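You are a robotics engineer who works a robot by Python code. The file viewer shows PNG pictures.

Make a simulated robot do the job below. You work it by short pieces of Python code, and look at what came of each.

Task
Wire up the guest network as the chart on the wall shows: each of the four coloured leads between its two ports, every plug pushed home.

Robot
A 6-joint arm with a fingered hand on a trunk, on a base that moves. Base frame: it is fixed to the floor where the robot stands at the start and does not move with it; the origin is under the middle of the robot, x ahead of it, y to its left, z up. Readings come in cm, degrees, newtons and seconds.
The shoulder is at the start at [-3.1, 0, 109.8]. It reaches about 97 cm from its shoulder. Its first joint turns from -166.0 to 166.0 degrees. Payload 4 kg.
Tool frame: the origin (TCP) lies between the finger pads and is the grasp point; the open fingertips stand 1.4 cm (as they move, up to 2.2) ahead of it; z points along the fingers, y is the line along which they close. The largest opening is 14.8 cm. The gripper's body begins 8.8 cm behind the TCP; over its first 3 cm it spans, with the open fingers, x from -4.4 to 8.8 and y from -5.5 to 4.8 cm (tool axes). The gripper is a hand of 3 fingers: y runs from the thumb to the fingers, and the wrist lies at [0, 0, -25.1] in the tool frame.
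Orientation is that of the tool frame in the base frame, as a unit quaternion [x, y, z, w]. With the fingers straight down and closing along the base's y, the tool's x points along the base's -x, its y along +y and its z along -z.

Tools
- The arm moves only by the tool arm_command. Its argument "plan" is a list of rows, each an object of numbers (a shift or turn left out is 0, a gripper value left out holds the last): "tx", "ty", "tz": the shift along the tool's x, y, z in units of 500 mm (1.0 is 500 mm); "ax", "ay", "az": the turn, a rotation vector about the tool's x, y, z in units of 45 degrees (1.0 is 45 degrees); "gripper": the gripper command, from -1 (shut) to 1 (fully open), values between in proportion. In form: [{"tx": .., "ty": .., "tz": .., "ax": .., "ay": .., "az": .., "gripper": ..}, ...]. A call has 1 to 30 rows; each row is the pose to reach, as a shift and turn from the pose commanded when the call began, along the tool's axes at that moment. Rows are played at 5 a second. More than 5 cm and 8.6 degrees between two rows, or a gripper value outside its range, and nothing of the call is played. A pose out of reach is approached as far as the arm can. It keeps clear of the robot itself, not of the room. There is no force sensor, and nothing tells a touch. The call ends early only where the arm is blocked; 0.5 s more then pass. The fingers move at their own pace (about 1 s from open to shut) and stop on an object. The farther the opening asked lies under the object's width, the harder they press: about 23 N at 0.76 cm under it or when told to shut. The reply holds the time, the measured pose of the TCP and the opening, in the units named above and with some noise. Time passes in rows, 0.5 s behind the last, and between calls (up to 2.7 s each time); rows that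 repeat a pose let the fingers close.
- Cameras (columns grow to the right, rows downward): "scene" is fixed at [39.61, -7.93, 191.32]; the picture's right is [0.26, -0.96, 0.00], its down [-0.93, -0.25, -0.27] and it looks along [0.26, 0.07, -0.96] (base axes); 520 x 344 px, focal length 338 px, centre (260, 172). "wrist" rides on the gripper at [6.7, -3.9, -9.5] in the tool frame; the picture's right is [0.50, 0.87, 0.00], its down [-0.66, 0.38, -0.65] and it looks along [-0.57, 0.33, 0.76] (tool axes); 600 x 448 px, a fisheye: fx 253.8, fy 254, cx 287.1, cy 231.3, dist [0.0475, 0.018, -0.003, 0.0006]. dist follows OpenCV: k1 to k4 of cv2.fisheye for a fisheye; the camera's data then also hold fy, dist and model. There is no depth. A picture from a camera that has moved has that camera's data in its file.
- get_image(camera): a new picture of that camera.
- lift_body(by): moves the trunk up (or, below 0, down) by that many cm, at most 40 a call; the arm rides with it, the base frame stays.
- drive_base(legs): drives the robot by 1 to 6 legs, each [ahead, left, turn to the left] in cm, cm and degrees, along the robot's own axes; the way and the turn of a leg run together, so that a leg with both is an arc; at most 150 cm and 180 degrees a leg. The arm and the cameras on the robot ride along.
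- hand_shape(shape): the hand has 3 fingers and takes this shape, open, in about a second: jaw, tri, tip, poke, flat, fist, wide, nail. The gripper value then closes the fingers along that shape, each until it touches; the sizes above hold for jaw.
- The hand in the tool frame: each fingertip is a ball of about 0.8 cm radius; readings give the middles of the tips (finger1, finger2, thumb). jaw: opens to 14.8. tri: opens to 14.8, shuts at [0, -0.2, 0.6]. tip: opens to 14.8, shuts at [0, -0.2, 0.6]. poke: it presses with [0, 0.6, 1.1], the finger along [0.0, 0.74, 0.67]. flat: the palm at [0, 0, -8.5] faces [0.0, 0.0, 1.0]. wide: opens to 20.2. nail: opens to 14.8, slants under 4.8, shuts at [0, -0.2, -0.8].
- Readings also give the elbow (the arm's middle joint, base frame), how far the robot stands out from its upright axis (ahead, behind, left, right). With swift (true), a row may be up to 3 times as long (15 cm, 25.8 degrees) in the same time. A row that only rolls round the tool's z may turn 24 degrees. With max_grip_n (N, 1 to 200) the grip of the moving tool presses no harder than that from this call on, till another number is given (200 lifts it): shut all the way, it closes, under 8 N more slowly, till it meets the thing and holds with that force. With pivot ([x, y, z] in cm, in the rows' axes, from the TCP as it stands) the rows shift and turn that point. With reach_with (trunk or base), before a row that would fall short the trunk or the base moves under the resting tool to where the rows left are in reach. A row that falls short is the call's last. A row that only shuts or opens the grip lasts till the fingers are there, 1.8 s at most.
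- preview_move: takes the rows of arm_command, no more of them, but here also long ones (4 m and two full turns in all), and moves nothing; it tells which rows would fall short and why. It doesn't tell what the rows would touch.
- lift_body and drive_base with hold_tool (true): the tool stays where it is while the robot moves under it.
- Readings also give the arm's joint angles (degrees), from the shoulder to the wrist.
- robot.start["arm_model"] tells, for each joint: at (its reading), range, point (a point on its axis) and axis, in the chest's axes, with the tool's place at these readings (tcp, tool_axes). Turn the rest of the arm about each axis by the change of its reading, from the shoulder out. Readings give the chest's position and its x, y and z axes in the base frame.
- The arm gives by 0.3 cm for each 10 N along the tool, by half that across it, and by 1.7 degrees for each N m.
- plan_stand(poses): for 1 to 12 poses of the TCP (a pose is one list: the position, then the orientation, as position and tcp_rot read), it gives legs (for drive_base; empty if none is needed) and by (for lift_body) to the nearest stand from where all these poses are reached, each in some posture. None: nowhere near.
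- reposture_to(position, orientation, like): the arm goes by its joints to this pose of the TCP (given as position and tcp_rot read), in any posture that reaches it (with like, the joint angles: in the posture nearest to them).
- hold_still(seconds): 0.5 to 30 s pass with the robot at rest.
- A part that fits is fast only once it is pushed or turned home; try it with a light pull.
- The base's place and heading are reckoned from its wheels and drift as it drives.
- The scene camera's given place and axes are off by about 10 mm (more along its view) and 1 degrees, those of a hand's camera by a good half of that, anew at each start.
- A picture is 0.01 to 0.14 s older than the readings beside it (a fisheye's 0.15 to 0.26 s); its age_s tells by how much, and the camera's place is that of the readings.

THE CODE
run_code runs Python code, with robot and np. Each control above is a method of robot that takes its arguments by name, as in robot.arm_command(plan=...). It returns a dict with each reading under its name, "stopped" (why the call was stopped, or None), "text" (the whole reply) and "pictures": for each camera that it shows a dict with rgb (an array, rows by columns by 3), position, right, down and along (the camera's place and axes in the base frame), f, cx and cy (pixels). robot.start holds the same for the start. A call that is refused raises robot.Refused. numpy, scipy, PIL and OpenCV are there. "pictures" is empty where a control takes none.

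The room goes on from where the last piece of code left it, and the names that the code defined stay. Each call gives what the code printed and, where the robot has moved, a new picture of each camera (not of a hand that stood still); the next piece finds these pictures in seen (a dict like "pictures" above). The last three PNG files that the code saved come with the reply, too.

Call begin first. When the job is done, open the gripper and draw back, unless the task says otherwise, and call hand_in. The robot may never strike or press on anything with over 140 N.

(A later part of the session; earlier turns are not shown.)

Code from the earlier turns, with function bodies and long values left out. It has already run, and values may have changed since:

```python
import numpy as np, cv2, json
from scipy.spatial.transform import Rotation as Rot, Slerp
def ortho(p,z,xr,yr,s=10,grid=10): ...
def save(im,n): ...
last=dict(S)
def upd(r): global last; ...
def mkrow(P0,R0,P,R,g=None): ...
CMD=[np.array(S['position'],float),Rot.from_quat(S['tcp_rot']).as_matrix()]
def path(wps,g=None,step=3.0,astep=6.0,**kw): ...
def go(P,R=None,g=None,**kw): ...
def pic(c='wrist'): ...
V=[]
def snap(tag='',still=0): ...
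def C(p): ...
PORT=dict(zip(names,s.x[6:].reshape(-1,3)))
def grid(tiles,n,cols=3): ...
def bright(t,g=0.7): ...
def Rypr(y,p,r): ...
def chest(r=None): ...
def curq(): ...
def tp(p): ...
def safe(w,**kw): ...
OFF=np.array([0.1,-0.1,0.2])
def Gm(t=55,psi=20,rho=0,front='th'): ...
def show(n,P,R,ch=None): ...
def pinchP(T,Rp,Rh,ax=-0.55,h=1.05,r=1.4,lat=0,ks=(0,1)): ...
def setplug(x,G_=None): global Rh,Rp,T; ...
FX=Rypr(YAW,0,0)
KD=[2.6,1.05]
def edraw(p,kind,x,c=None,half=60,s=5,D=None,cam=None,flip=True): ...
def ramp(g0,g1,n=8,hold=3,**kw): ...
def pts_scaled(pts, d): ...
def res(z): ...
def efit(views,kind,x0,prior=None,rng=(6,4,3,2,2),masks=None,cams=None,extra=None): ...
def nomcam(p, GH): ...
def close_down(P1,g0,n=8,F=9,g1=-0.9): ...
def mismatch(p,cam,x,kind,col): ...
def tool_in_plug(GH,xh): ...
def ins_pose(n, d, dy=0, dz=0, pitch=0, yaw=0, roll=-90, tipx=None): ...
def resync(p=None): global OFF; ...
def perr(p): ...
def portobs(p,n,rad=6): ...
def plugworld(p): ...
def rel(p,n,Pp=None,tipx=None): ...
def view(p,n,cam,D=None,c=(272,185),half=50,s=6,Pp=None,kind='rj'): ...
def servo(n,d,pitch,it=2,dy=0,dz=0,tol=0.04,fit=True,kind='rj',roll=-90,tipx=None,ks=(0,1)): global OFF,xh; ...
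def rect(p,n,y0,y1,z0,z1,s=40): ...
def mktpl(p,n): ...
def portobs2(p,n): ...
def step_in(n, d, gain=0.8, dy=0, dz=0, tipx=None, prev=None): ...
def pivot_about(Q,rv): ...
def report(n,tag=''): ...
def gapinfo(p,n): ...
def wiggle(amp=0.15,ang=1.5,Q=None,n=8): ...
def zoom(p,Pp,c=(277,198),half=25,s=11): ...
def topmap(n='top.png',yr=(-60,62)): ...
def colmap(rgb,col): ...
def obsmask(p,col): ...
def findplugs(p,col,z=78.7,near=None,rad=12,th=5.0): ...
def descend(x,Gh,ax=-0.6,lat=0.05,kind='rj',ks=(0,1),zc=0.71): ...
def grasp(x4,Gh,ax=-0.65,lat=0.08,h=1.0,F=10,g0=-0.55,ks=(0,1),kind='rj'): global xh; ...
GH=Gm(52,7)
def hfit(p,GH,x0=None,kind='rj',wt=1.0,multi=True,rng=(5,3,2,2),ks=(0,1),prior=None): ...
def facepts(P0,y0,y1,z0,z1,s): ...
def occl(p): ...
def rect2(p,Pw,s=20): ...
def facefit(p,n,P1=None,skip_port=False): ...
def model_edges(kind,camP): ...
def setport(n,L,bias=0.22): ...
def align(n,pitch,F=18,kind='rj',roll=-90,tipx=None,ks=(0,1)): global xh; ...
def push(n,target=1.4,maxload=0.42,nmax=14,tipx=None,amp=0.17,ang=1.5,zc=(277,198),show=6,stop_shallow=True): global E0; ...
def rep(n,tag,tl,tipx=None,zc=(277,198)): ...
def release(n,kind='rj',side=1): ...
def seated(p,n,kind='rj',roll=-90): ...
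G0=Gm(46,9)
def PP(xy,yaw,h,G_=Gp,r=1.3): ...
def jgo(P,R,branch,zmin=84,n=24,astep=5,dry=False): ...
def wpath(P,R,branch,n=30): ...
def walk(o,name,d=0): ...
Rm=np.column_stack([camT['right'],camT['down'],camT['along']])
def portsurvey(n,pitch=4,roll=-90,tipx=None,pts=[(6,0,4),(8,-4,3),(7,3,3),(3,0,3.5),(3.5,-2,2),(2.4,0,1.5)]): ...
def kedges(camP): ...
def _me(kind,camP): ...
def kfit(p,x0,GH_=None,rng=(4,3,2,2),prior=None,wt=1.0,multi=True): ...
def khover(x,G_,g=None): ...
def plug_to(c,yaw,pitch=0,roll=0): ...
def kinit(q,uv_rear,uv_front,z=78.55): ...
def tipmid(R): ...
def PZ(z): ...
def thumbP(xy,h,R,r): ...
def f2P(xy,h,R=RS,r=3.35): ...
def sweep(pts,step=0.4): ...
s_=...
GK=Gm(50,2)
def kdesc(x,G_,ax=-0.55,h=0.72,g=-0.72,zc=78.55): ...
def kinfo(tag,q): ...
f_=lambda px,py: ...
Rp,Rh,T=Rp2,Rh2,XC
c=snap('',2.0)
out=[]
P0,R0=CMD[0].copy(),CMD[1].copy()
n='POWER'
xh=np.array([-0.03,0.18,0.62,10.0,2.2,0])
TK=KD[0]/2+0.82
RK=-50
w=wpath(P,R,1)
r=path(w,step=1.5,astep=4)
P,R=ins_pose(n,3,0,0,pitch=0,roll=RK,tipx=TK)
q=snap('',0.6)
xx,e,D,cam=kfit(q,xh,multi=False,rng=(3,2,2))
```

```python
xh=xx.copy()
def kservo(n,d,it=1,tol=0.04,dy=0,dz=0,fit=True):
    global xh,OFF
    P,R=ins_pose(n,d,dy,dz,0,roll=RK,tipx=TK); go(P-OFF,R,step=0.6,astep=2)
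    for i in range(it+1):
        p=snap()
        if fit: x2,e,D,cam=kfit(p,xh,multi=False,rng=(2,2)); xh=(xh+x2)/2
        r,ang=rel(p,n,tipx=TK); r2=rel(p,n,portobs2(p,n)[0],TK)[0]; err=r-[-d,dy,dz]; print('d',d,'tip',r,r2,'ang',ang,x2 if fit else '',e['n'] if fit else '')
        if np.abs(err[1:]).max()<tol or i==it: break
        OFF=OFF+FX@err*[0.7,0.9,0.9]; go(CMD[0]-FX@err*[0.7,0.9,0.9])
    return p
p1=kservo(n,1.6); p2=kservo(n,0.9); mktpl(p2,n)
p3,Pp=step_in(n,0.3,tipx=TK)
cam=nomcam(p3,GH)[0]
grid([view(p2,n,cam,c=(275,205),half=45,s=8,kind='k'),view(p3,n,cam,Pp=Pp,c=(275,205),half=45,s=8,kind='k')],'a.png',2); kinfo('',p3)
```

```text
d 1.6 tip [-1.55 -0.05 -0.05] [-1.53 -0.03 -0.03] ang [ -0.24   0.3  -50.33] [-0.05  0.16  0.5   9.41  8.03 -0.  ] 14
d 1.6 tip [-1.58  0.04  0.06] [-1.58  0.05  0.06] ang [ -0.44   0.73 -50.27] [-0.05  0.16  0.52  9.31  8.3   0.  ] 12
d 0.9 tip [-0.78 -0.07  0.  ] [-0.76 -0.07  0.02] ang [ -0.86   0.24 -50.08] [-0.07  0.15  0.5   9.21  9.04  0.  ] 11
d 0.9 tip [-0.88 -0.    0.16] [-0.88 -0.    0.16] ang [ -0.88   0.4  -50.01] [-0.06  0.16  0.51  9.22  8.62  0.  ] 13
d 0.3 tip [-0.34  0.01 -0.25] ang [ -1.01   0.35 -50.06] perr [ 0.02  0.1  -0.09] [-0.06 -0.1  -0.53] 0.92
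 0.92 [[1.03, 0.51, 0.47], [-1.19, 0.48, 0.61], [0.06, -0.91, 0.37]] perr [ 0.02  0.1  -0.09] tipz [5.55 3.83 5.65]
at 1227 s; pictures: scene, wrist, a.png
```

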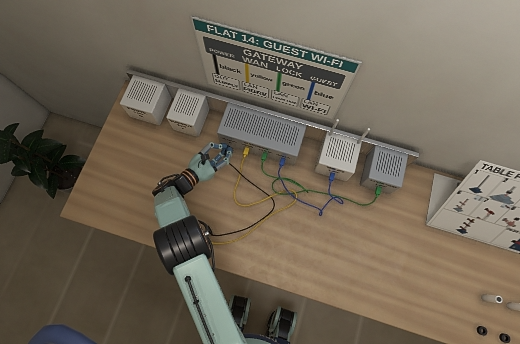

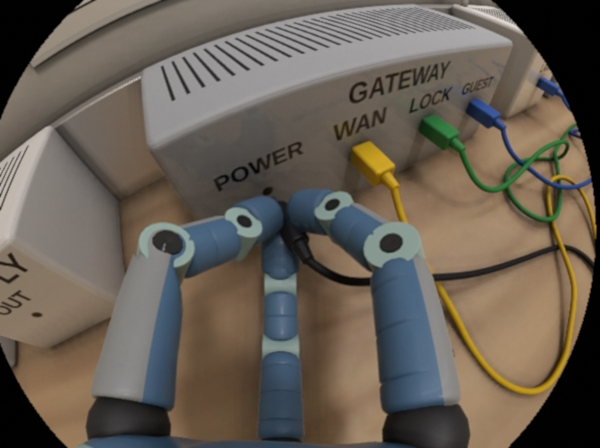

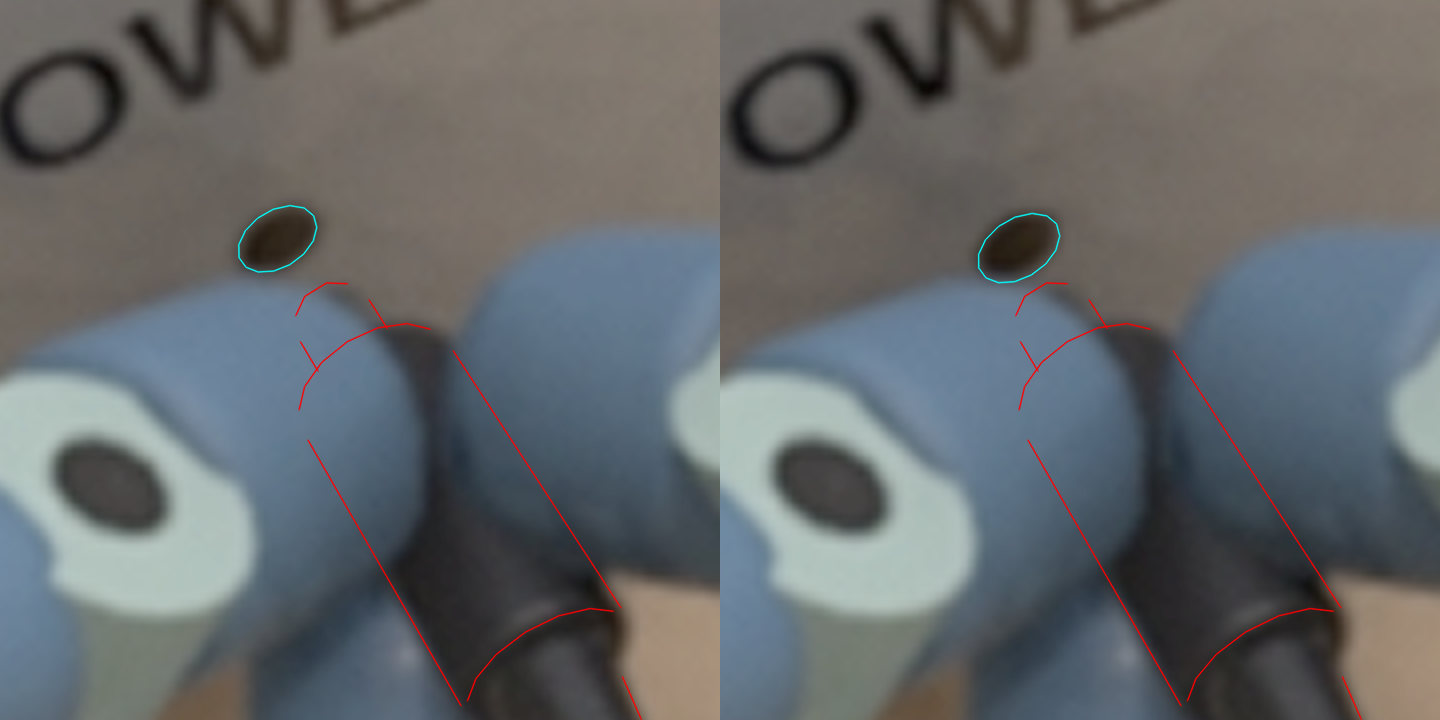

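```python
def relavg(n,views,tipx,show=True):
    # tip relative to the port: across the view from each picture, along the view from the averaged pose offset
    dP=np.mean([tp(q)[0]-q['cP'] for q in views],0); o,Gt=tool_in_plug(GH,xh); out=[]
    for q in views:
        Rpl=tp(q)[1]@Gt.T; tipc=q['cP']+dP-Rpl@o+Rpl@[tipx,0,0]; rc=FX.T@(tipc-PORT[n])
        ri=rel(q,n,portobs2(q,n)[0],tipx)[0]; d=FX.T@(PORT[n]-C(q)['position']); d/=np.linalg.norm(d)
        r=ri+d*((rc-ri)@d); out.append(r)
        if show: print('cmd',rc.round(2),'img',ri.round(2),'fused',r.round(2))
    return out[-1],d
print(relavg(n,V[-6:],TK))
print([ (facefit(q,n)[0]-PORT[n]).round(2) for q in V[-6:]])
```

```text
cmd [-2.93 -0.31 -0.19] img [-2.98 -0.25 -0.18] fused [-2.94 -0.26 -0.21]
cmd [-1.5  -0.04 -0.03] img [-1.54 -0.05 -0.06] fused [-1.53 -0.05 -0.06]
cmd [-1.54  0.    0.02] img [-1.59  0.03  0.04] fused [-1.55  0.02 -0.  ]
cmd [-0.84 -0.01  0.02] img [-0.76 -0.07  0.02] fused [-0.8  -0.06  0.06]
cmd [-0.93  0.05  0.02] img [-0.88 -0.    0.16] fused [-0.84 -0.01  0.11]
cmd [-0.34  0.05 -0.11] img [-0.34  0.01 -0.25] fused [-0.42  0.03 -0.17]
(array([-0.42,  0.03, -0.17]), array([ 0.65, -0.15, -0.74]))
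[array([ 0.07, -0.04, -0.16]), array([ 0.3 ,  0.07, -0.07]), array([ 0.08, -0.09,  0.04]), array([ 0.14, -0.07, -0.23]), array([-0.01,  0.01, -0.11]), array([ 0.29, -0.01, -0.22])]
at 1227 s; pictures: none, as the robot has not moved
```

```python
def kstep(d,tag='',tl=None,still=0.5):
    if d is not None: go(CMD[0]+FX@np.array(d,float),step=0.1)
    q=snap('',still); Pp,s_=portobs2(q,n); ri=rel(q,n,Pp,TK)[0]
    o,Gt=tool_in_plug(GH,xh); Rpl=CMD[1]@Gt.T; rc=FX.T@(q['cP']+DP-Rpl@o+Rpl@[TK,0,0]-PORT[n])
    dv=FX.T@(PORT[n]-C(q)['position']); dv/=np.linalg.norm(dv); a=np.cross([0,0,1],dv); a/=np.linalg.norm(a); b=np.cross(dv,a)
    print(tag,'cmd',rc.round(2),'img',ri.round(2),'lag side,fwd',np.array([(ri-rc)@a,(ri-rc)@b]).round(2),round(s_,2),last['grip_width'],q['tips'].round(2).tolist())
    if tl is not None: tl.append(zoom(q,Pp,(277,205),30,9))
    return q,rc,ri
DP=np.mean([tp(q)[0]-q['cP'] for q in V[-5:]],0); tl=[]
kstep(None,'now',tl); kstep([0,-0.03,0.13],'up',tl)
for k in range(4): kstep([0.15,0,0],k,tl)
grid(tl,'a.png',3)
```

```text
now cmd [-0.32  0.06 -0.1 ] img [-0.33  0.1  -0.25] lag side,fwd [ 0.03 -0.11] 0.94 0.92 [[1.03, 0.51, 0.47], [-1.19, 0.48, 0.61], [0.06, -0.91, 0.37]]
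up cmd [-0.32  0.03  0.03] img [-0.23  0.07  0.03] lag side,fwd [0.05 0.06] 0.96 0.99 [[1.03, 0.51, 0.47], [-1.27, 0.49, 0.51], [0.06, -0.91, 0.37]]
0 cmd [-0.17  0.03  0.03] img [-0.07  0.08  0.08] lag side,fwd [0.07 0.1 ] 0.92 0.99 [[1.03, 0.51, 0.47], [-1.14, 0.48, 0.58], [0.06, -0.91, 0.37]]
1 cmd [-0.02  0.03  0.03] img [-0.04  0.11  0.13] lag side,fwd [0.07 0.03] 0.96 0.99 [[1.03, 0.51, 0.47], [-1.14, 0.48, 0.58], [0.06, -0.91, 0.37]]
2 cmd [0.13 0.03 0.03] img [0.11 0.1  0.1 ] lag side,fwd [0.06 0.02] 0.95 0.93 [[1.03, 0.45, 0.49], [-1.26, 0.48, 0.43], [0.06, -0.91, 0.37]]
3 cmd [0.28 0.03 0.03] img [0.31 0.05 0.03] lag side,fwd [0.02 0.02] 0.93 0.87 [[1.03, 0.45, 0.49], [-1.26, 0.48, 0.43], [0.04, -0.89, 0.5]]
at 1234 s; pictures: scene, wrist, a.png
```

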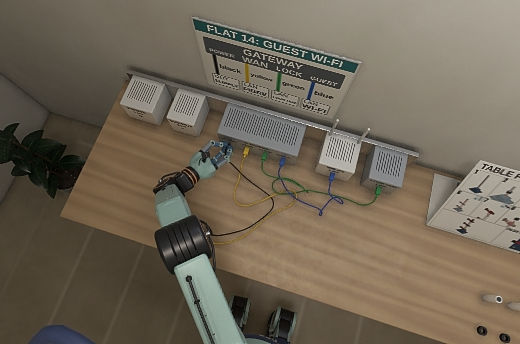

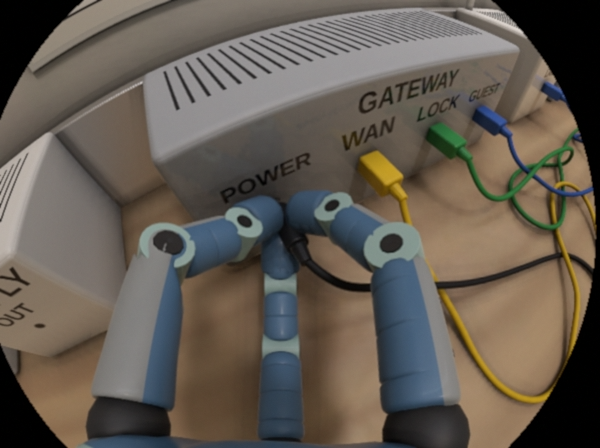

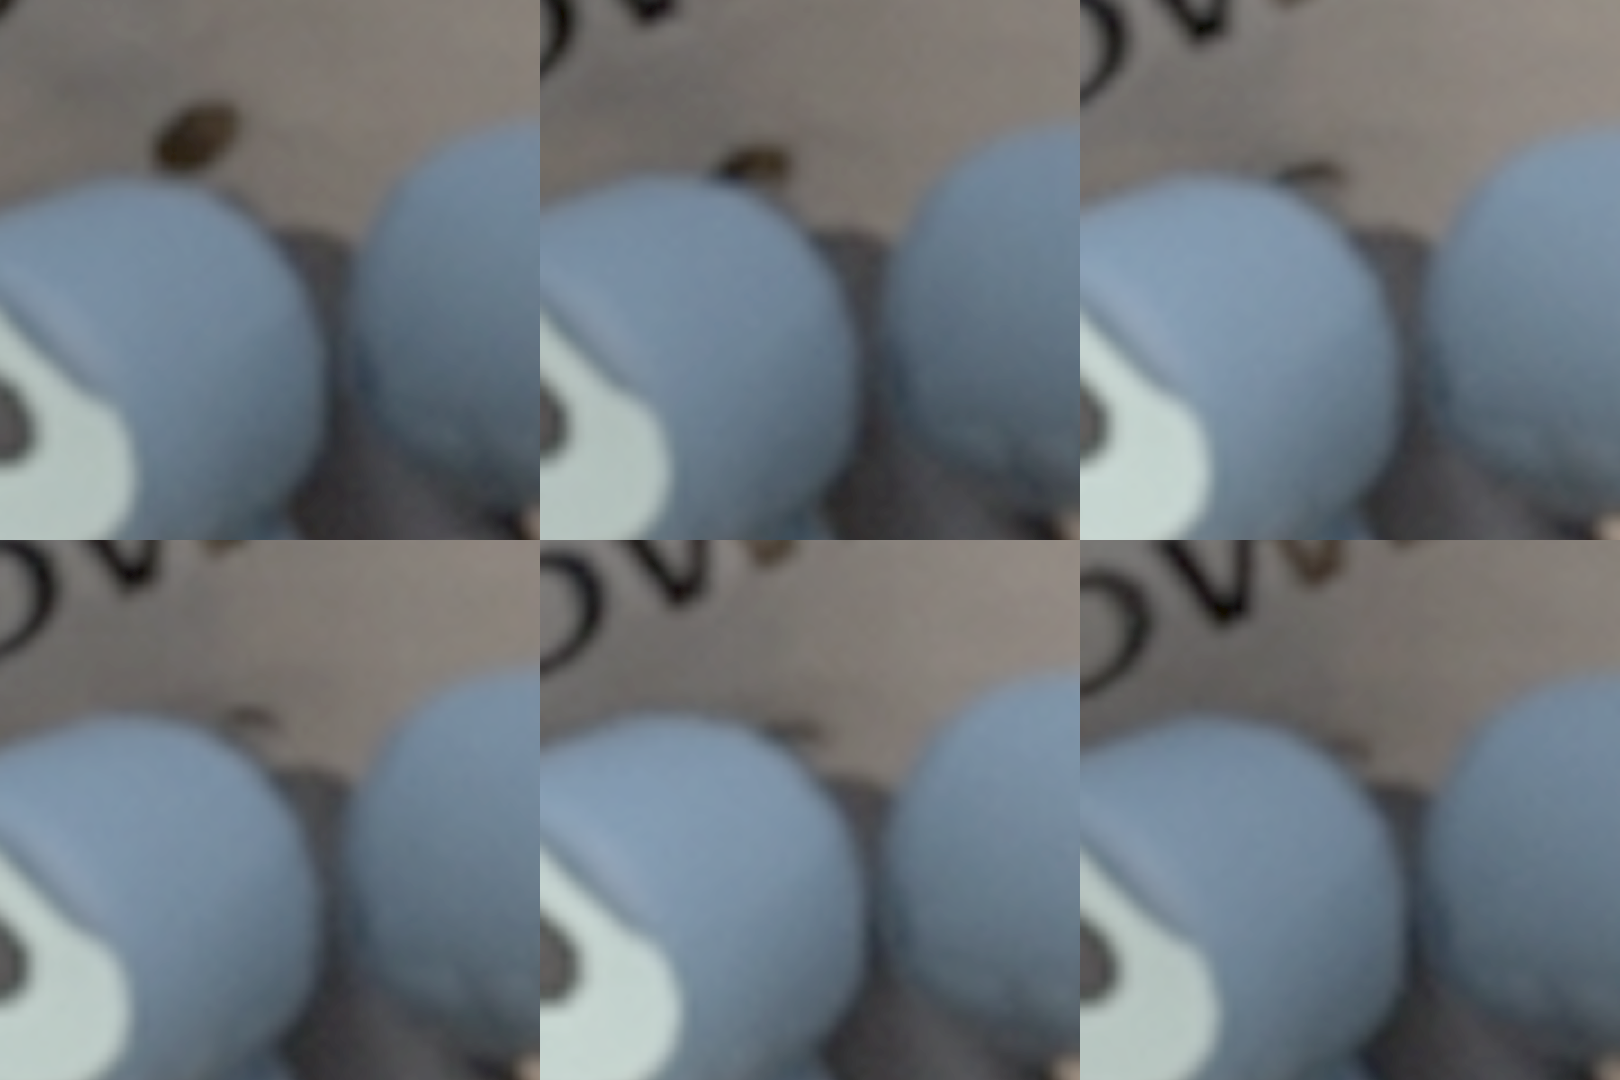

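```python
tl=[]
for k in range(6):
    q,rc,ri=kstep([0.14,0,0],k,tl)
grid(tl,'a.png',3)
```

```text
0 cmd [0.42 0.03 0.03] img [0.36 0.12 0.04] lag side,fwd [ 0.07 -0.05] 0.92 1.0 [[1.03, 0.45, 0.49], [-1.26, 0.48, 0.43], [-0.06, -0.93, 0.39]]
1 cmd [0.56 0.03 0.03] img [0.33 0.14 0.14] lag side,fwd [ 0.05 -0.12] 0.92 1.08 [[1.03, 0.45, 0.49], [-1.26, 0.48, 0.43], [-0.01, -0.8, 0.42]]
2 cmd [0.7  0.03 0.03] img [0.41 0.12 0.07] lag side,fwd [ 0.02 -0.21] 0.91 0.99 [[1.03, 0.45, 0.49], [-1.26, 0.48, 0.43], [-0.01, -0.8, 0.42]]
3 cmd [0.84 0.03 0.03] img [ 0.56  0.1  -0.01] lag side,fwd [ 0.   -0.25] 0.92 0.93 [[1.03, 0.45, 0.49], [-1.05, 0.58, 0.5], [-0.01, -0.8, 0.42]]
4 cmd [0.98 0.03 0.03] img [ 0.63  0.14 -0.02] lag side,fwd [ 0.01 -0.32] 0.91 1.02 [[0.98, 0.61, 0.43], [-1.11, 0.56, 0.59], [-0.01, -0.8, 0.42]]
5 cmd [1.12 0.03 0.03] img [ 0.7   0.14 -0.06] lag side,fwd [-0.   -0.39] 0.91 1.03 [[1.15, 0.49, 0.54], [-1.11, 0.56, 0.59], [-0.01, -0.8, 0.42]]
at 1243 s; pictures: scene, wrist, a.png
```

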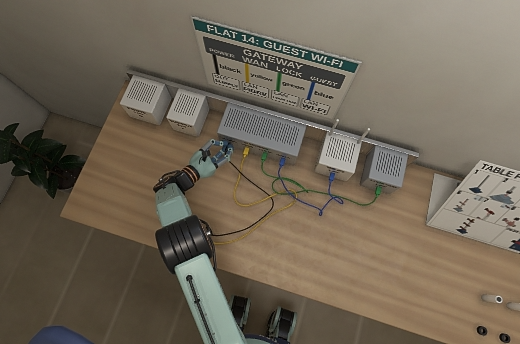

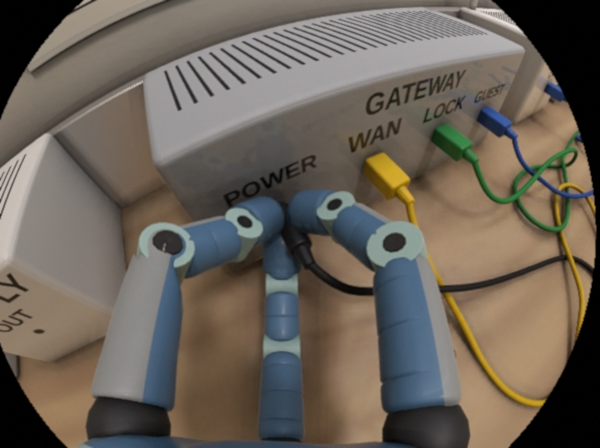

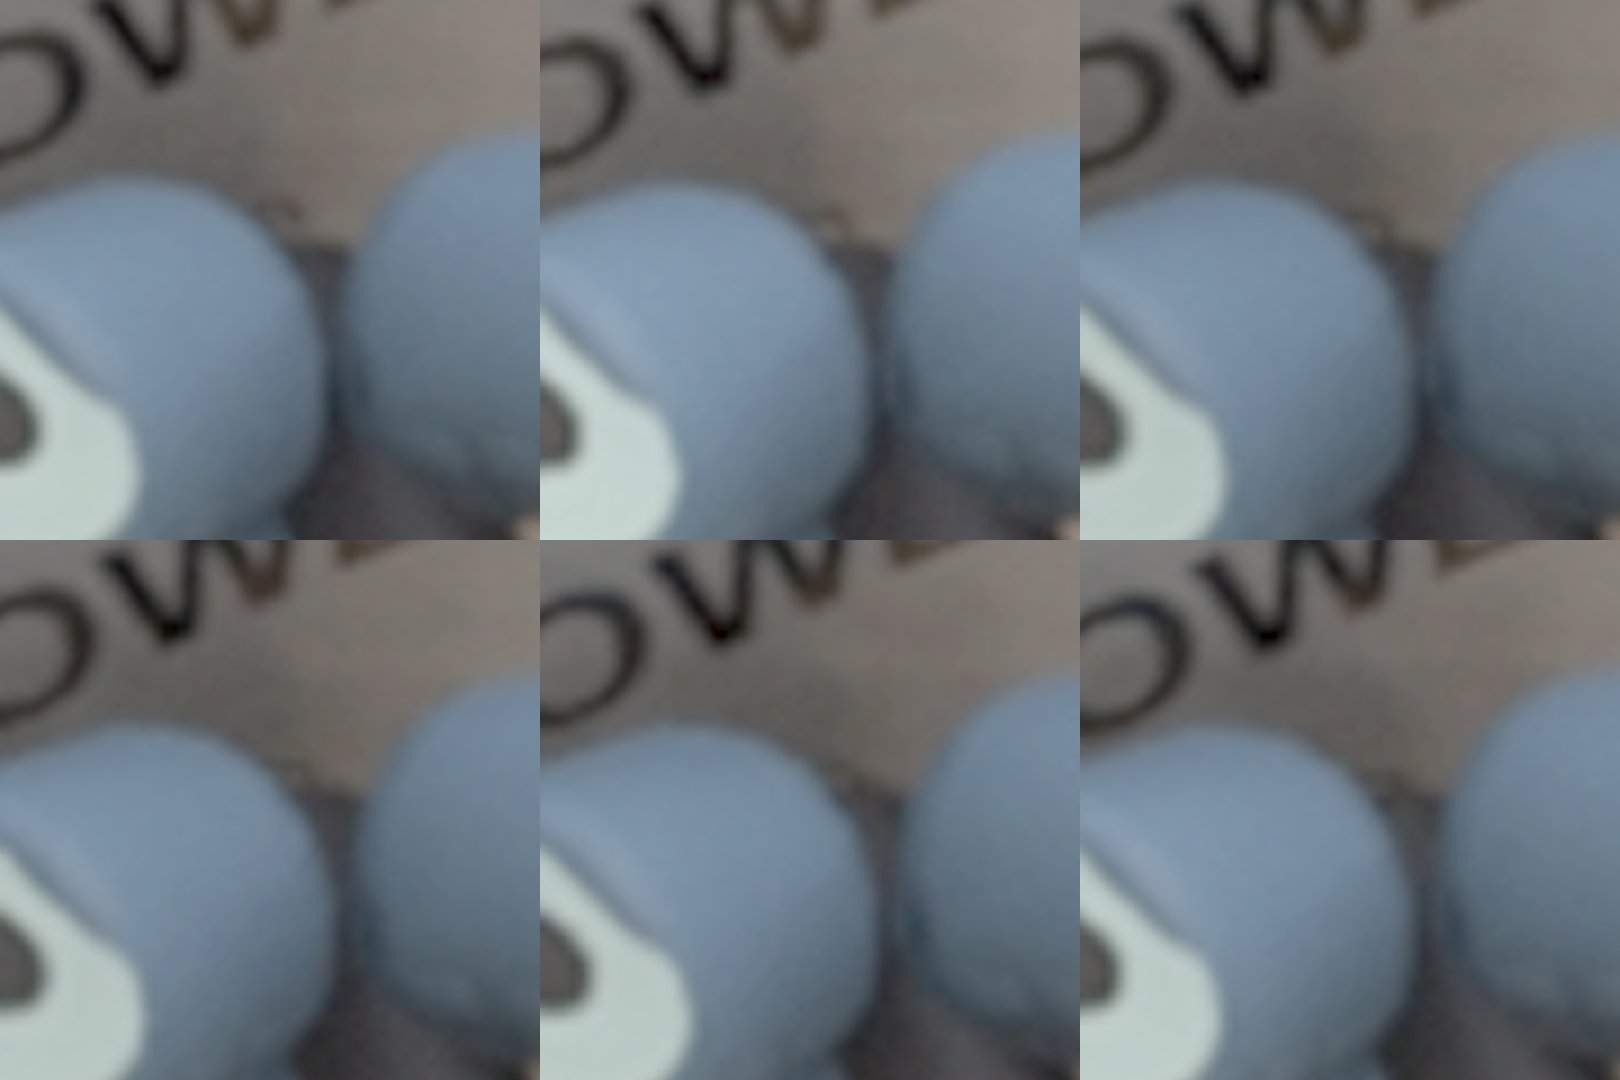

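```python
tl=[]
ramp(-1,-1,1,hold=2,max_grip_n=13)
for k in range(3):
    wiggle(0.15,1.5,PORT[n]+FX@[0.3,0,0]); q,rc,ri=kstep(None,'wig',tl)
    q,rc,ri=kstep([0.1*(rc[0]-ri[0]<0.4),-0.04,0],k,tl)
grid(tl,'a.png',3)
```

```text
wig cmd [1.12 0.03 0.03] img [ 0.8   0.15 -0.03] lag side,fwd [ 0.03 -0.3 ] 0.9 1.08 [[0.95, 0.53, 0.49], [-1.1, 0.52, 0.44], [-0.05, -0.7, 0.27]]
0 cmd [ 1.22 -0.01  0.03] img [ 0.85  0.16 -0.01] lag side,fwd [ 0.07 -0.34] 0.9 1.1 [[0.95, 0.53, 0.49], [-1.1, 0.52, 0.44], [-0.05, -0.7, 0.27]]
wig cmd [ 1.22 -0.01  0.03] img [ 0.9   0.11 -0.02] lag side,fwd [ 0.03 -0.3 ] 0.91 1.11 [[1.01, 0.51, 0.41], [-1.1, 0.52, 0.44], [-0.05, -0.7, 0.27]]
1 cmd [ 1.32 -0.05  0.03] img [ 0.92  0.1  -0.02] lag side,fwd [ 0.04 -0.36] 0.91 1.06 [[1.01, 0.51, 0.41], [-1.1, 0.52, 0.44], [-0.05, -0.7, 0.27]]
wig cmd [ 1.32 -0.05  0.03] img [ 1.1   0.09 -0.04] lag side,fwd [ 0.07 -0.24] 0.85 1.1 [[1.01, 0.51, 0.41], [-1.1, 0.52, 0.44], [-0.01, -0.72, 0.27]]
2 cmd [ 1.42 -0.09  0.03] img [ 1.13  0.07 -0.04] lag side,fwd [ 0.07 -0.3 ] 0.85 1.02 [[1.01, 0.51, 0.41], [-1.1, 0.52, 0.44], [-0.06, -0.64, 0.35]]
at 1264 s; pictures: scene, wrist, a.png
```

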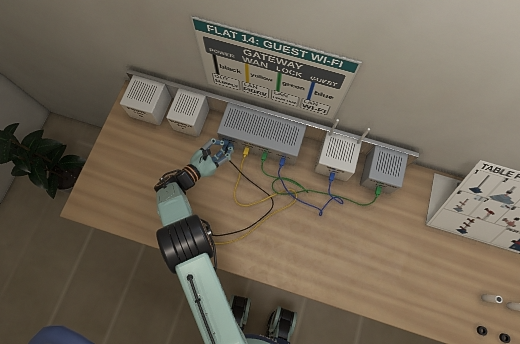

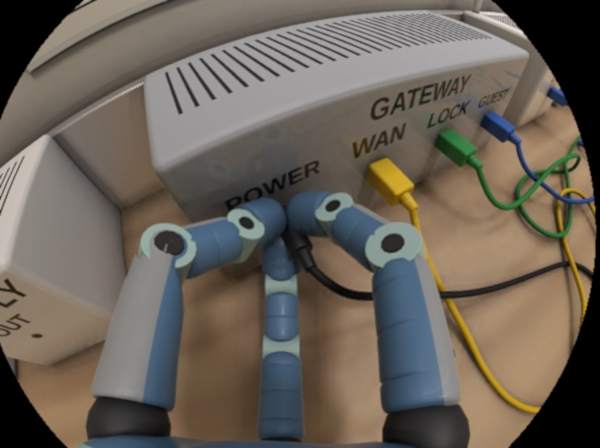

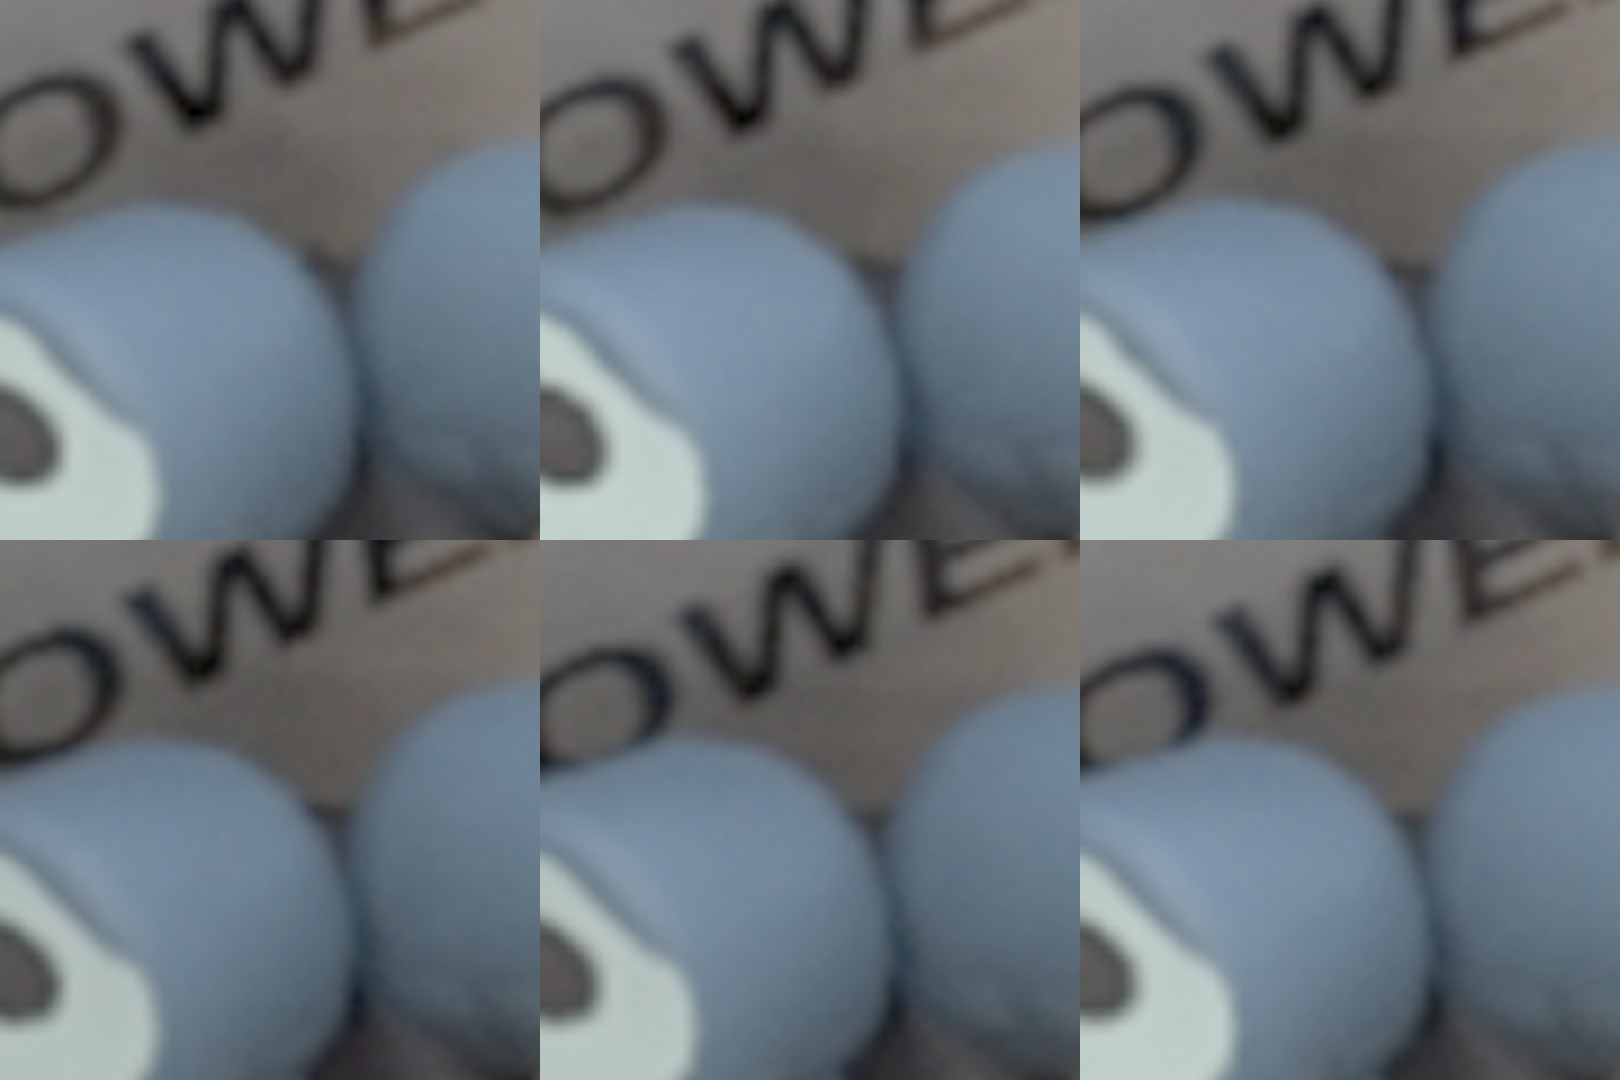

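```python
tl=[]
go(CMD[0]+FX@[0.12,-0.03,0],step=0.1); wiggle(0.12,1.0,PORT[n]+FX@[0.3,0,0]); q,rc,ri=kstep(None,'wig',tl)
def krelease(n,lag):
    upv=FX@Rypr(0,0,RK)@np.array([0,0,1.])
    go(CMD[0]+FX@(lag*[0.8,0.8,0.4]),step=0.15)
    ramp(-1,-0.78,4,hold=1,max_grip_n=200)
    rows=[mkrow(CMD[0],CMD[1],CMD[0]+(FX@np.array([-0.7,0,0])+0.2*upv)*a,CMD[1],-0.78+0.08*a) for a in(.25,.5,.75,1,1)]
    upd(robot.arm_command(plan=rows)); CMD[0]=CMD[0]+FX@np.array([-0.7,0,0])+0.2*upv
    go(CMD[0]+FX@[-0.6,0,0]+1.2*upv,step=0.3); a=snap('rel',0.5)
    go(CMD[0]+FX@[-1.5,0,0]+1.6*upv,step=0.5); b=snap('rel',0.5)
    return a,b
a,b=krelease(n,ri-rc)
grid([*seated(a,n,'k',0),*seated(b,n,'k',0)],'a.png',2)
```

```text
wig cmd [ 1.54 -0.12  0.03] img [ 1.21  0.03 -0.01] lag side,fwd [ 0.07 -0.31] 0.84 1.06 [[1.01, 0.51, 0.41], [-1.23, 0.48, 0.51], [0.05, -0.69, 0.32]]
POWER body front rel. port [ 0.03 -0.01  0.  ] angles [-1.49  0.46 -0.24] 40 0.15 0.56
POWER body front rel. port [ 0.02  0.   -0.  ] angles [-0.14  0.13  0.01] 14 0.02 0.58
at 1278 s; pictures: scene, wrist, a.png
```

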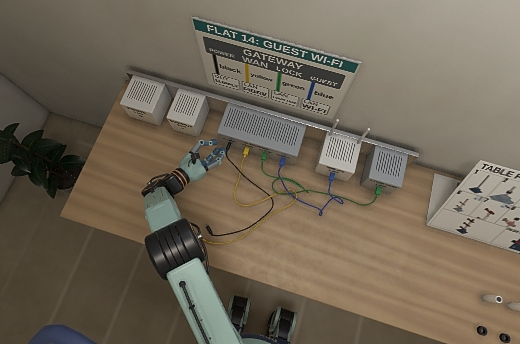

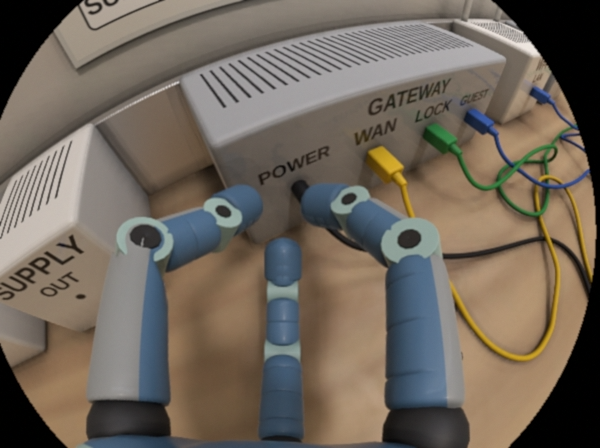

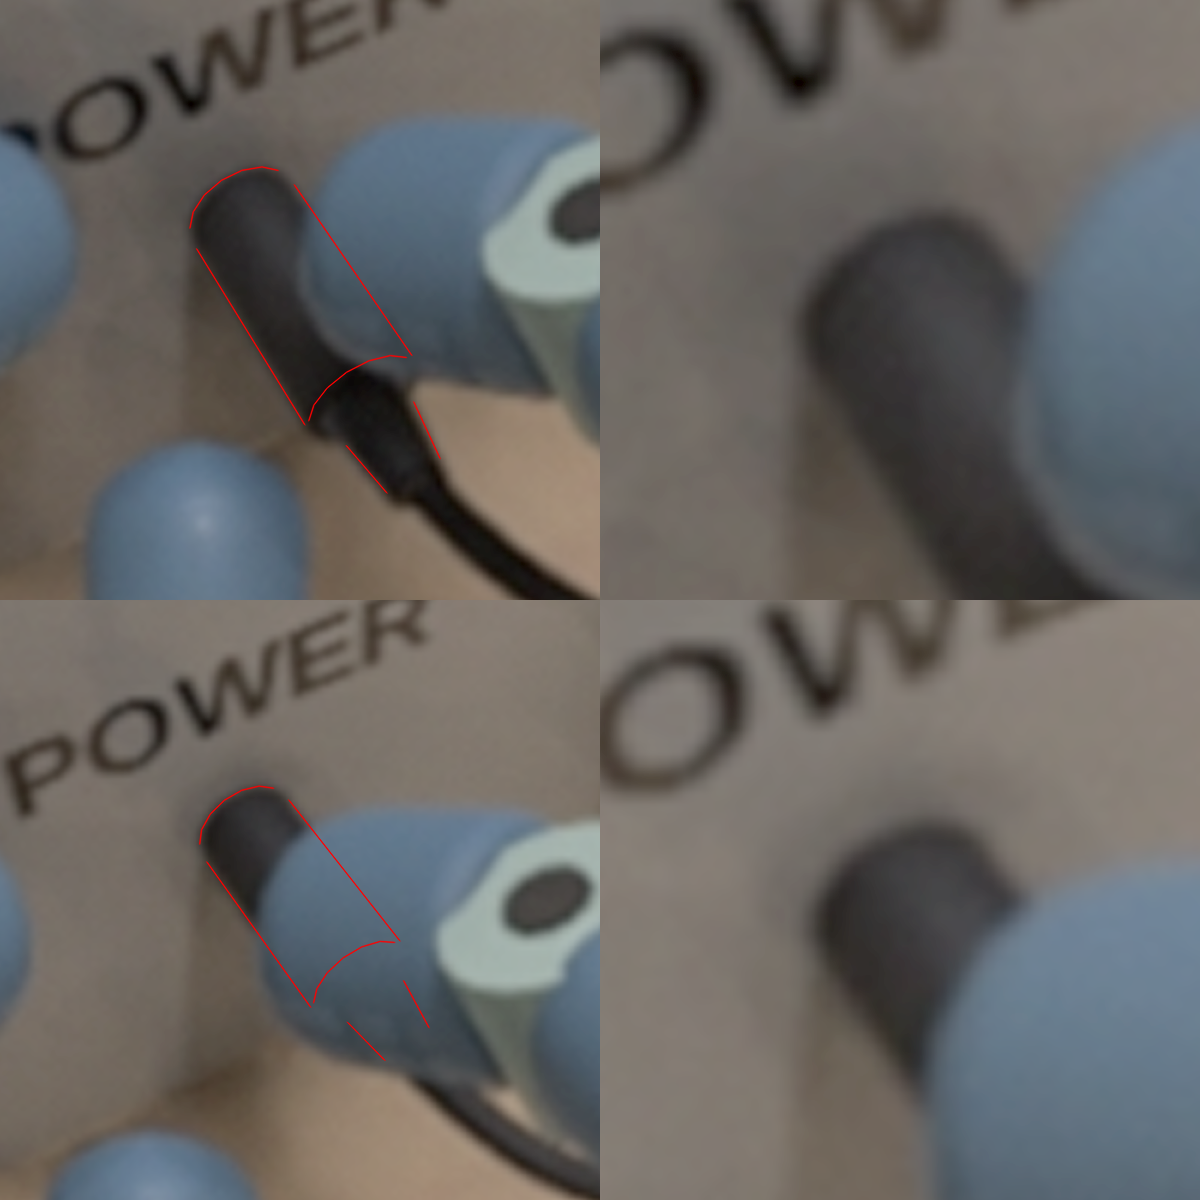

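```python
go(CMD[0]+[-2,1,2],step=0.8); go(CMD[0]+[-2,1,7],step=2)
safe([([62,40,100],Rypr(-10,0,-30)@Gm(45,0))],step=3,astep=6); resync(snap('',0.7)); topmap(); print(curq())
```

```text
[ -62.5   77.6   12.   -63.2   94.6 -123.9]
at 1283 s; pictures: scene, wrist, top.png
```

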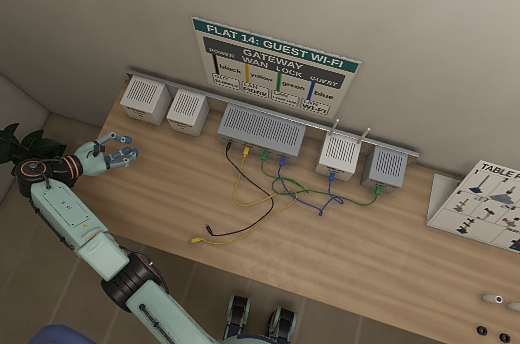

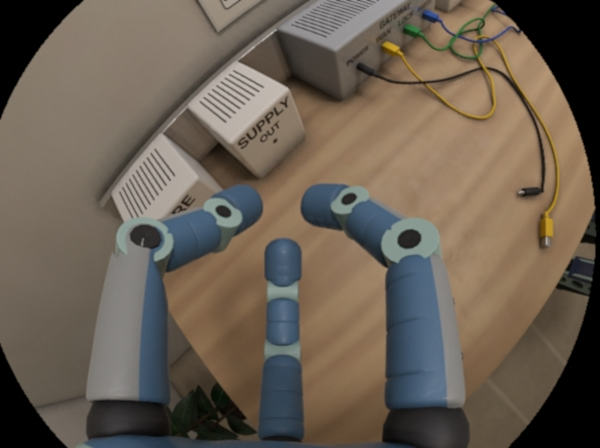

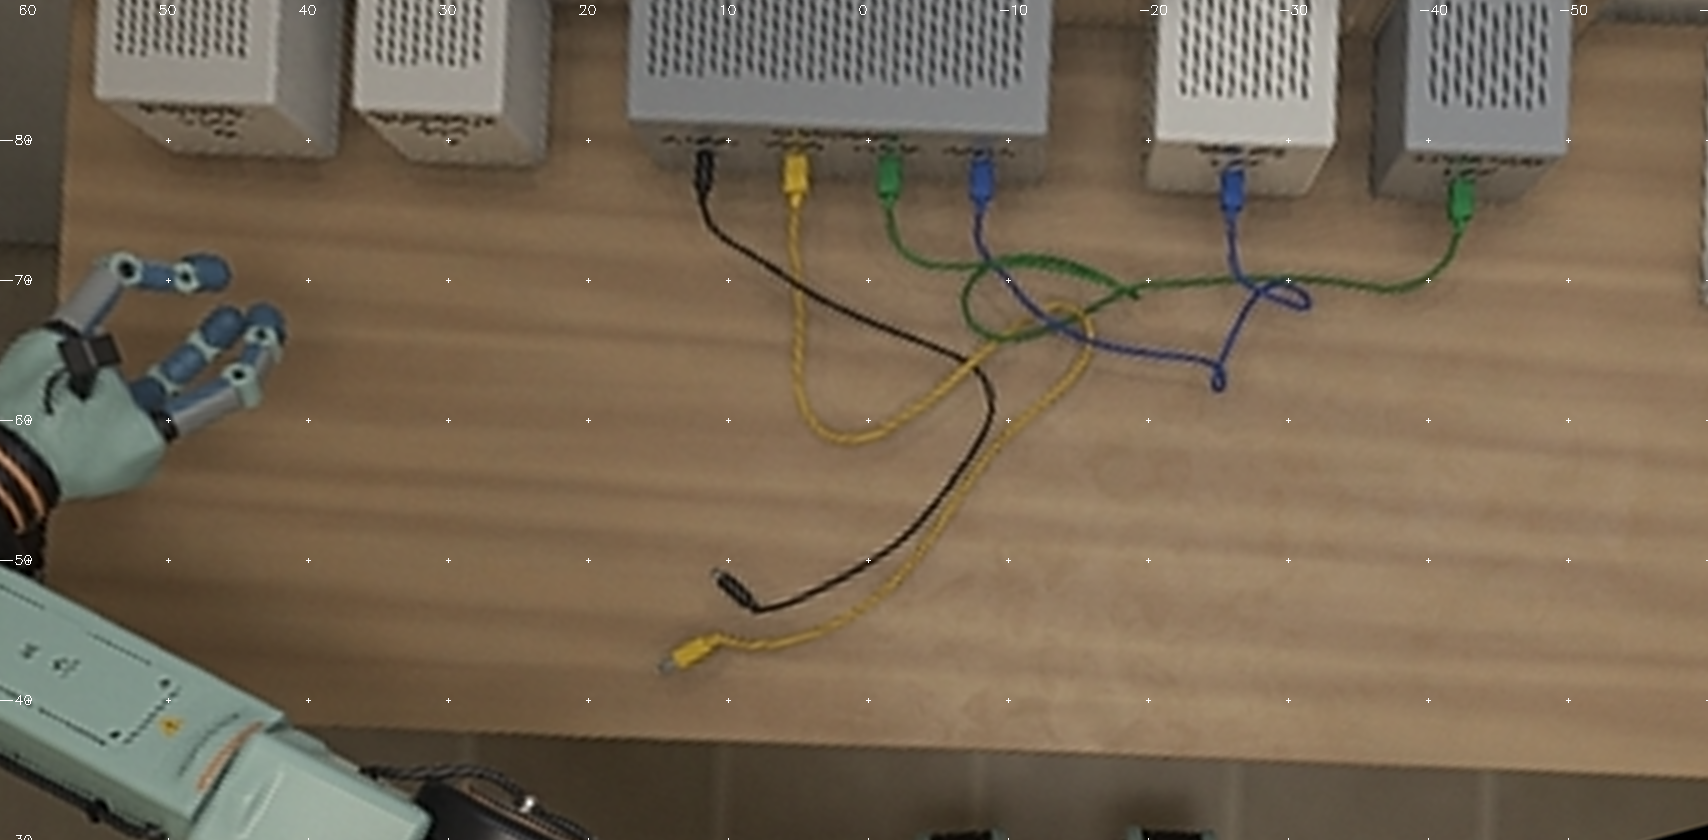

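```python
qv=V[-1]
P,R=ins_pose('POWER',8,8,10,roll=RK,tipx=TK); safe([(P,R)],step=3,astep=6); 
ch0=chest(); print(ch0[0],last.keys())
xh_k=xh.copy(); xh_r=np.array([0.33,0.1,0.3,5.5,0,0])
for dy in(0,15,22,30):
    ch=(ch0[0]+[0,dy,0],ch0[1]); print('--- base y',-15.3+dy)
    for nm,xx,G_ in [('k2',[48,9.6,0,42],GK),('anvil',[63.5,5,0,40],GK),('y2',[43.3,12.7,0,117],G0)]:
        setplug(xx,G_); show(nm,pinchP(T,Rp,Rh),Rh,ch)
    xh=xh_k; show('SUPPLY',*ins_pose('SUPPLY',-1,roll=RK,tipx=TK),ch)
    xh=xh_r; show('FIBRE',*ins_pose('FIBRE',-1.5,pitch=4),ch)
xh=xh_k
s_=pic('scene'); save(cv2.resize(bright(s_['rgb'][90:240,0:150],0.5),None,fx=5,fy=5,interpolation=cv2.INTER_CUBIC),'a.png')
print([(i,V[i]['cP'].round()) for i in range(len(V)) if V[i]['cP'][1]>25 and V[i]['cP'][2]>90])
```

```text
CHK FAIL [ -61.22   93.44  -60.52  -76.5    84.3  -168.51] [ -52.51  122.38  -18.13  -67.63   98.44 -140.36] 84.30134802872682
Traceback (most recent call last):
  File "code170", line 2, in <module>
    P,R=ins_pose('POWER',8,8,10,roll=RK,tipx=TK); safe([(P,R)],step=3,astep=6);
                                                  ~~~~^^^^^^^^^^^^^^^^^^^^^^^^
  File "code20", line 12, in safe
    assert chk(w)
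           ~~~^^^
AssertionError
at 1283 s; pictures: none, as the robot has not moved
```

```python
go(CMD[0]+[-4,-8,0],step=2); print(curq())
safe([(np.array([62,18,98.]),CMD[1])],step=3,astep=6); resync(snap('',0.7))
ch0=chest(); print(ch0[0],last.keys())
xh_k=xh.copy(); xh_r=np.array([0.33,0.1,0.3,5.5,0,0])
for dy in(0,15,22,30):
    ch=(ch0[0]+[0,dy,0],ch0[1]); print('--- base y',-15.3+dy)
    for nm,xx,G_ in [('k2',[48,9.6,0,42],GK),('anvil',[63.5,5,0,40],GK),('y2',[43.3,12.7,0,117],G0)]:
        setplug(xx,G_); show(nm,pinchP(T,Rp,Rh),Rh,ch)
    xh=xh_k; show('SUPPLY',*ins_pose('SUPPLY',-1,roll=RK,tipx=TK),ch)
    xh=xh_r; show('FIBRE',*ins_pose('FIBRE',-1.5,pitch=4),ch)
xh=xh_k
s_=pic('scene'); save(cv2.resize(bright(s_['rgb'][90:240,0:150],0.5),None,fx=5,fy=5,interpolation=cv2.INTER_CUBIC),'a.png')
print([(i,V[i]['cP'].round()) for i in range(len(V)) if V[i]['cP'][1]>25 and V[i]['cP'][2]>90])
```

```text
[-62.4  49.7  69.9 -64.3  80.9 -97.1]
[  9.24 -15.29 110.32] dict_keys(['stopped', 'text', 't', 'position', 'tcp_rot', 'grip_width', 'shape', 'fingertips', 'joint angles', 'elbow', 'trunk travel left (down, up)', 'robot x, y, heading', 'stands out', 'chest position', 'chest axes', 'pictures'])
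--- base y -15.3
k2 [-26  44 147 -13 -67 170] ok | [-26  44 147 167  67 -10] NO
anvil [ -11   42  126  -32  -46 -180] NO | [-11  42 126 148  46   0] ok
y2 [ -17   43  114 -122  -50 -161] ok | [-17  43 114  58  50  19] ok
SUPPLY [-50  94  12  95 -73  55] NO | [ -50   94   12  -85   73 -125] NO
FIBRE [-56  95  12  87 -71  19] NO | [ -56   95   12  -93   71 -161] NO
--- base y -0.3000000000000007
k2 [  9  44 150 -43 -67 161] NO | [  9  44 150 137  67 -19] NO
anvil [  11   42  125  -57  -49 -175] NO | [ 11  42 125 123  49   5] ok
y2 [   2   42  118 -136  -54 -169] ok | [  2  42 118  44  54  11] ok
SUPPLY [-41  66  73  78 -68  91] ok | [ -41   66   73 -102   68  -89] ok
FIBRE [-51  96  12  87 -81  21] NO | [ -51   96   12  -93   81 -159] NO
--- base y 6.699999999999999
k2 [ 25  44 147 -59 -62 161] NO | [ 25  44 147 121  62 -19] NO
anvil [  21   44  122  -69  -50 -170] ok | [ 21  44 122 111  50  10] ok
y2 [  12   43  116 -143  -57 -171] ok | [ 12  43 116  37  57   9] ok
SUPPLY [-36  61  85  71 -67  99] ok | [ -36   61   85 -109   67  -81] ok
FIBRE [-48  97  12  87 -84  22] NO | [ -48   97   12  -93   84 -158] NO
--- base y 14.7
k2 [ 39  44 140 -76 -57 168] ok | [ 39  44 140 104  57 -12] ok
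anvil [  31   46  115  -82  -52 -164] ok | [ 31  46 115  98  52  16] ok
y2 [  21   44  111 -151  -61 -173] NO | [ 21  44 111  29  61   7] ok
SUPPLY [-29  57  95  62 -66 107] ok | [ -29   57   95 -118   66  -73] ok
FIBRE [-43  88  34  85 -86  35] ok | [ -43   88   34  -95   86 -145] ok
[(11, array([60., 36., 93.])), (301, array([64., 28., 95.])), (498, array([ 62.,  40., 100.]))]
at 1287 s; pictures: scene, wrist, a.png
```

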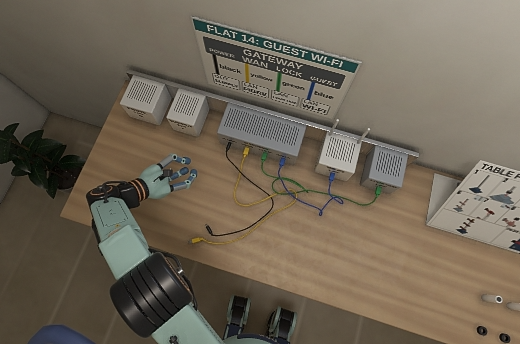

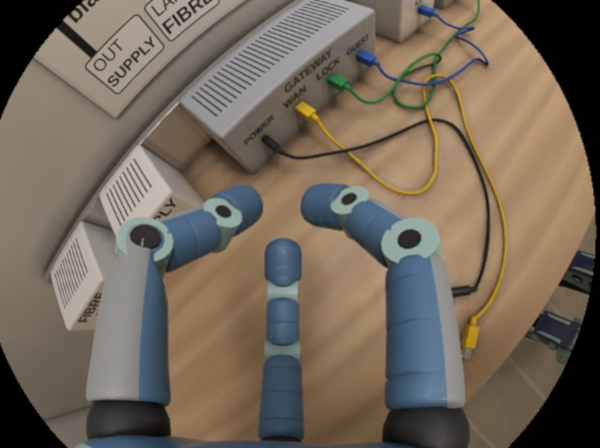

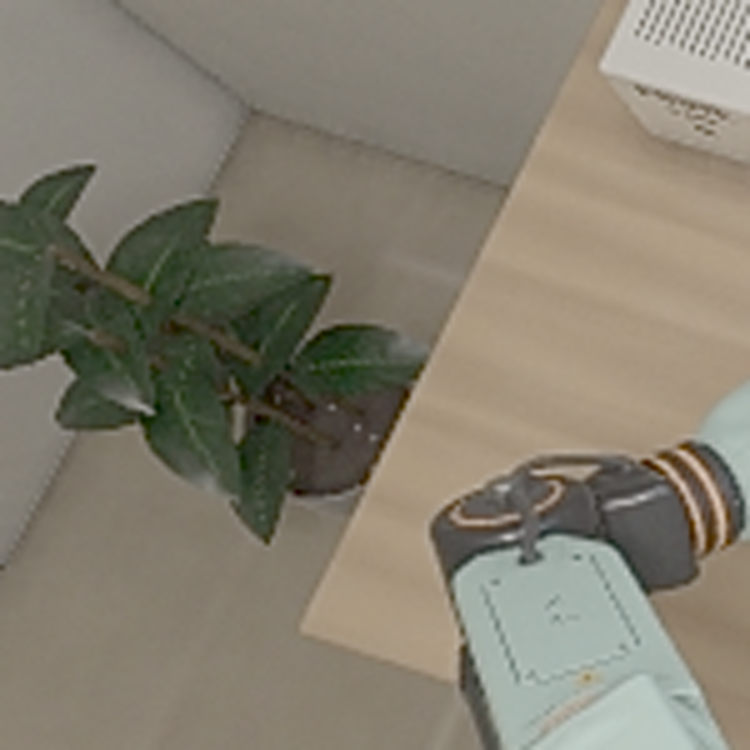

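```python
print(last['stands out'],last['robot x, y, heading'],last['trunk travel left (down, up)'])
# aim the wrist camera at the floor to the left
def aim(P,target,up=None):
    d=np.array(target,float)-P; d/=np.linalg.norm(d); a=CMD[1]@Rm[:,2]; ax=np.cross(a,d); ang=np.arctan2(np.linalg.norm(ax),a@d)
    return Rot.from_rotvec(ax/np.linalg.norm(ax)*ang).as_matrix()@CMD[1]
Pv=np.array([30,32,102.]); Rv=Rypr(60,0,0)@Gm(25,0); show('v',Pv,Rv); print(Rv@Rm[:,2],curq())
Rv=Rypr(20,0,0)@Gm(10,0); show('v',Pv,Rv); print(Rv@Rm[:,2])
```

```text
[49.5, 29.2, 51.9, 26.0] [15.43, -15.31, 0.0] [-25.0, 6.7]
v [-75  11 120 147 -26  40] ok | [ -75   11  120  -33   26 -140] ok
[-0.48  0.31 -0.82] [-54.9  39.9  90.4 -70.4  71.2 -89.4]
v [-77  19 103 158 -52  69] ok | [ -77   19  103  -22   52 -111] ok
[-0.37  0.47 -0.8 ]
at 1287 s; pictures: none, as the robot has not moved
```

```python
safe([(Pv,Rv)],step=3,astep=6); f1=snap('',0.7)
Rv2=Rypr(-10,0,0)@Gm(35,0); Pv2=np.array([24,42,104.]); show('v2',Pv2,Rv2)
safe([(np.array([30,18,102.]),Rypr(10,0,0)@Gm(10,0))],step=3,astep=6); f2=snap('',0.7)
grid([bright(f1['rgb'],0.6),bright(f2['rgb'],0.6)],'a.png',2)
save(np.hstack([bright(ortho(C(f),0,(-50,80),(-20,110),6,grid=20),0.6) for f in(f1,f2)]),'b.png')
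```

```text
v2 [-95  41  75 137 -80 119] ok | [-95  41  75 -43  80 -61] ok
at 1292 s; pictures: scene, wrist, a.png, b.png
```

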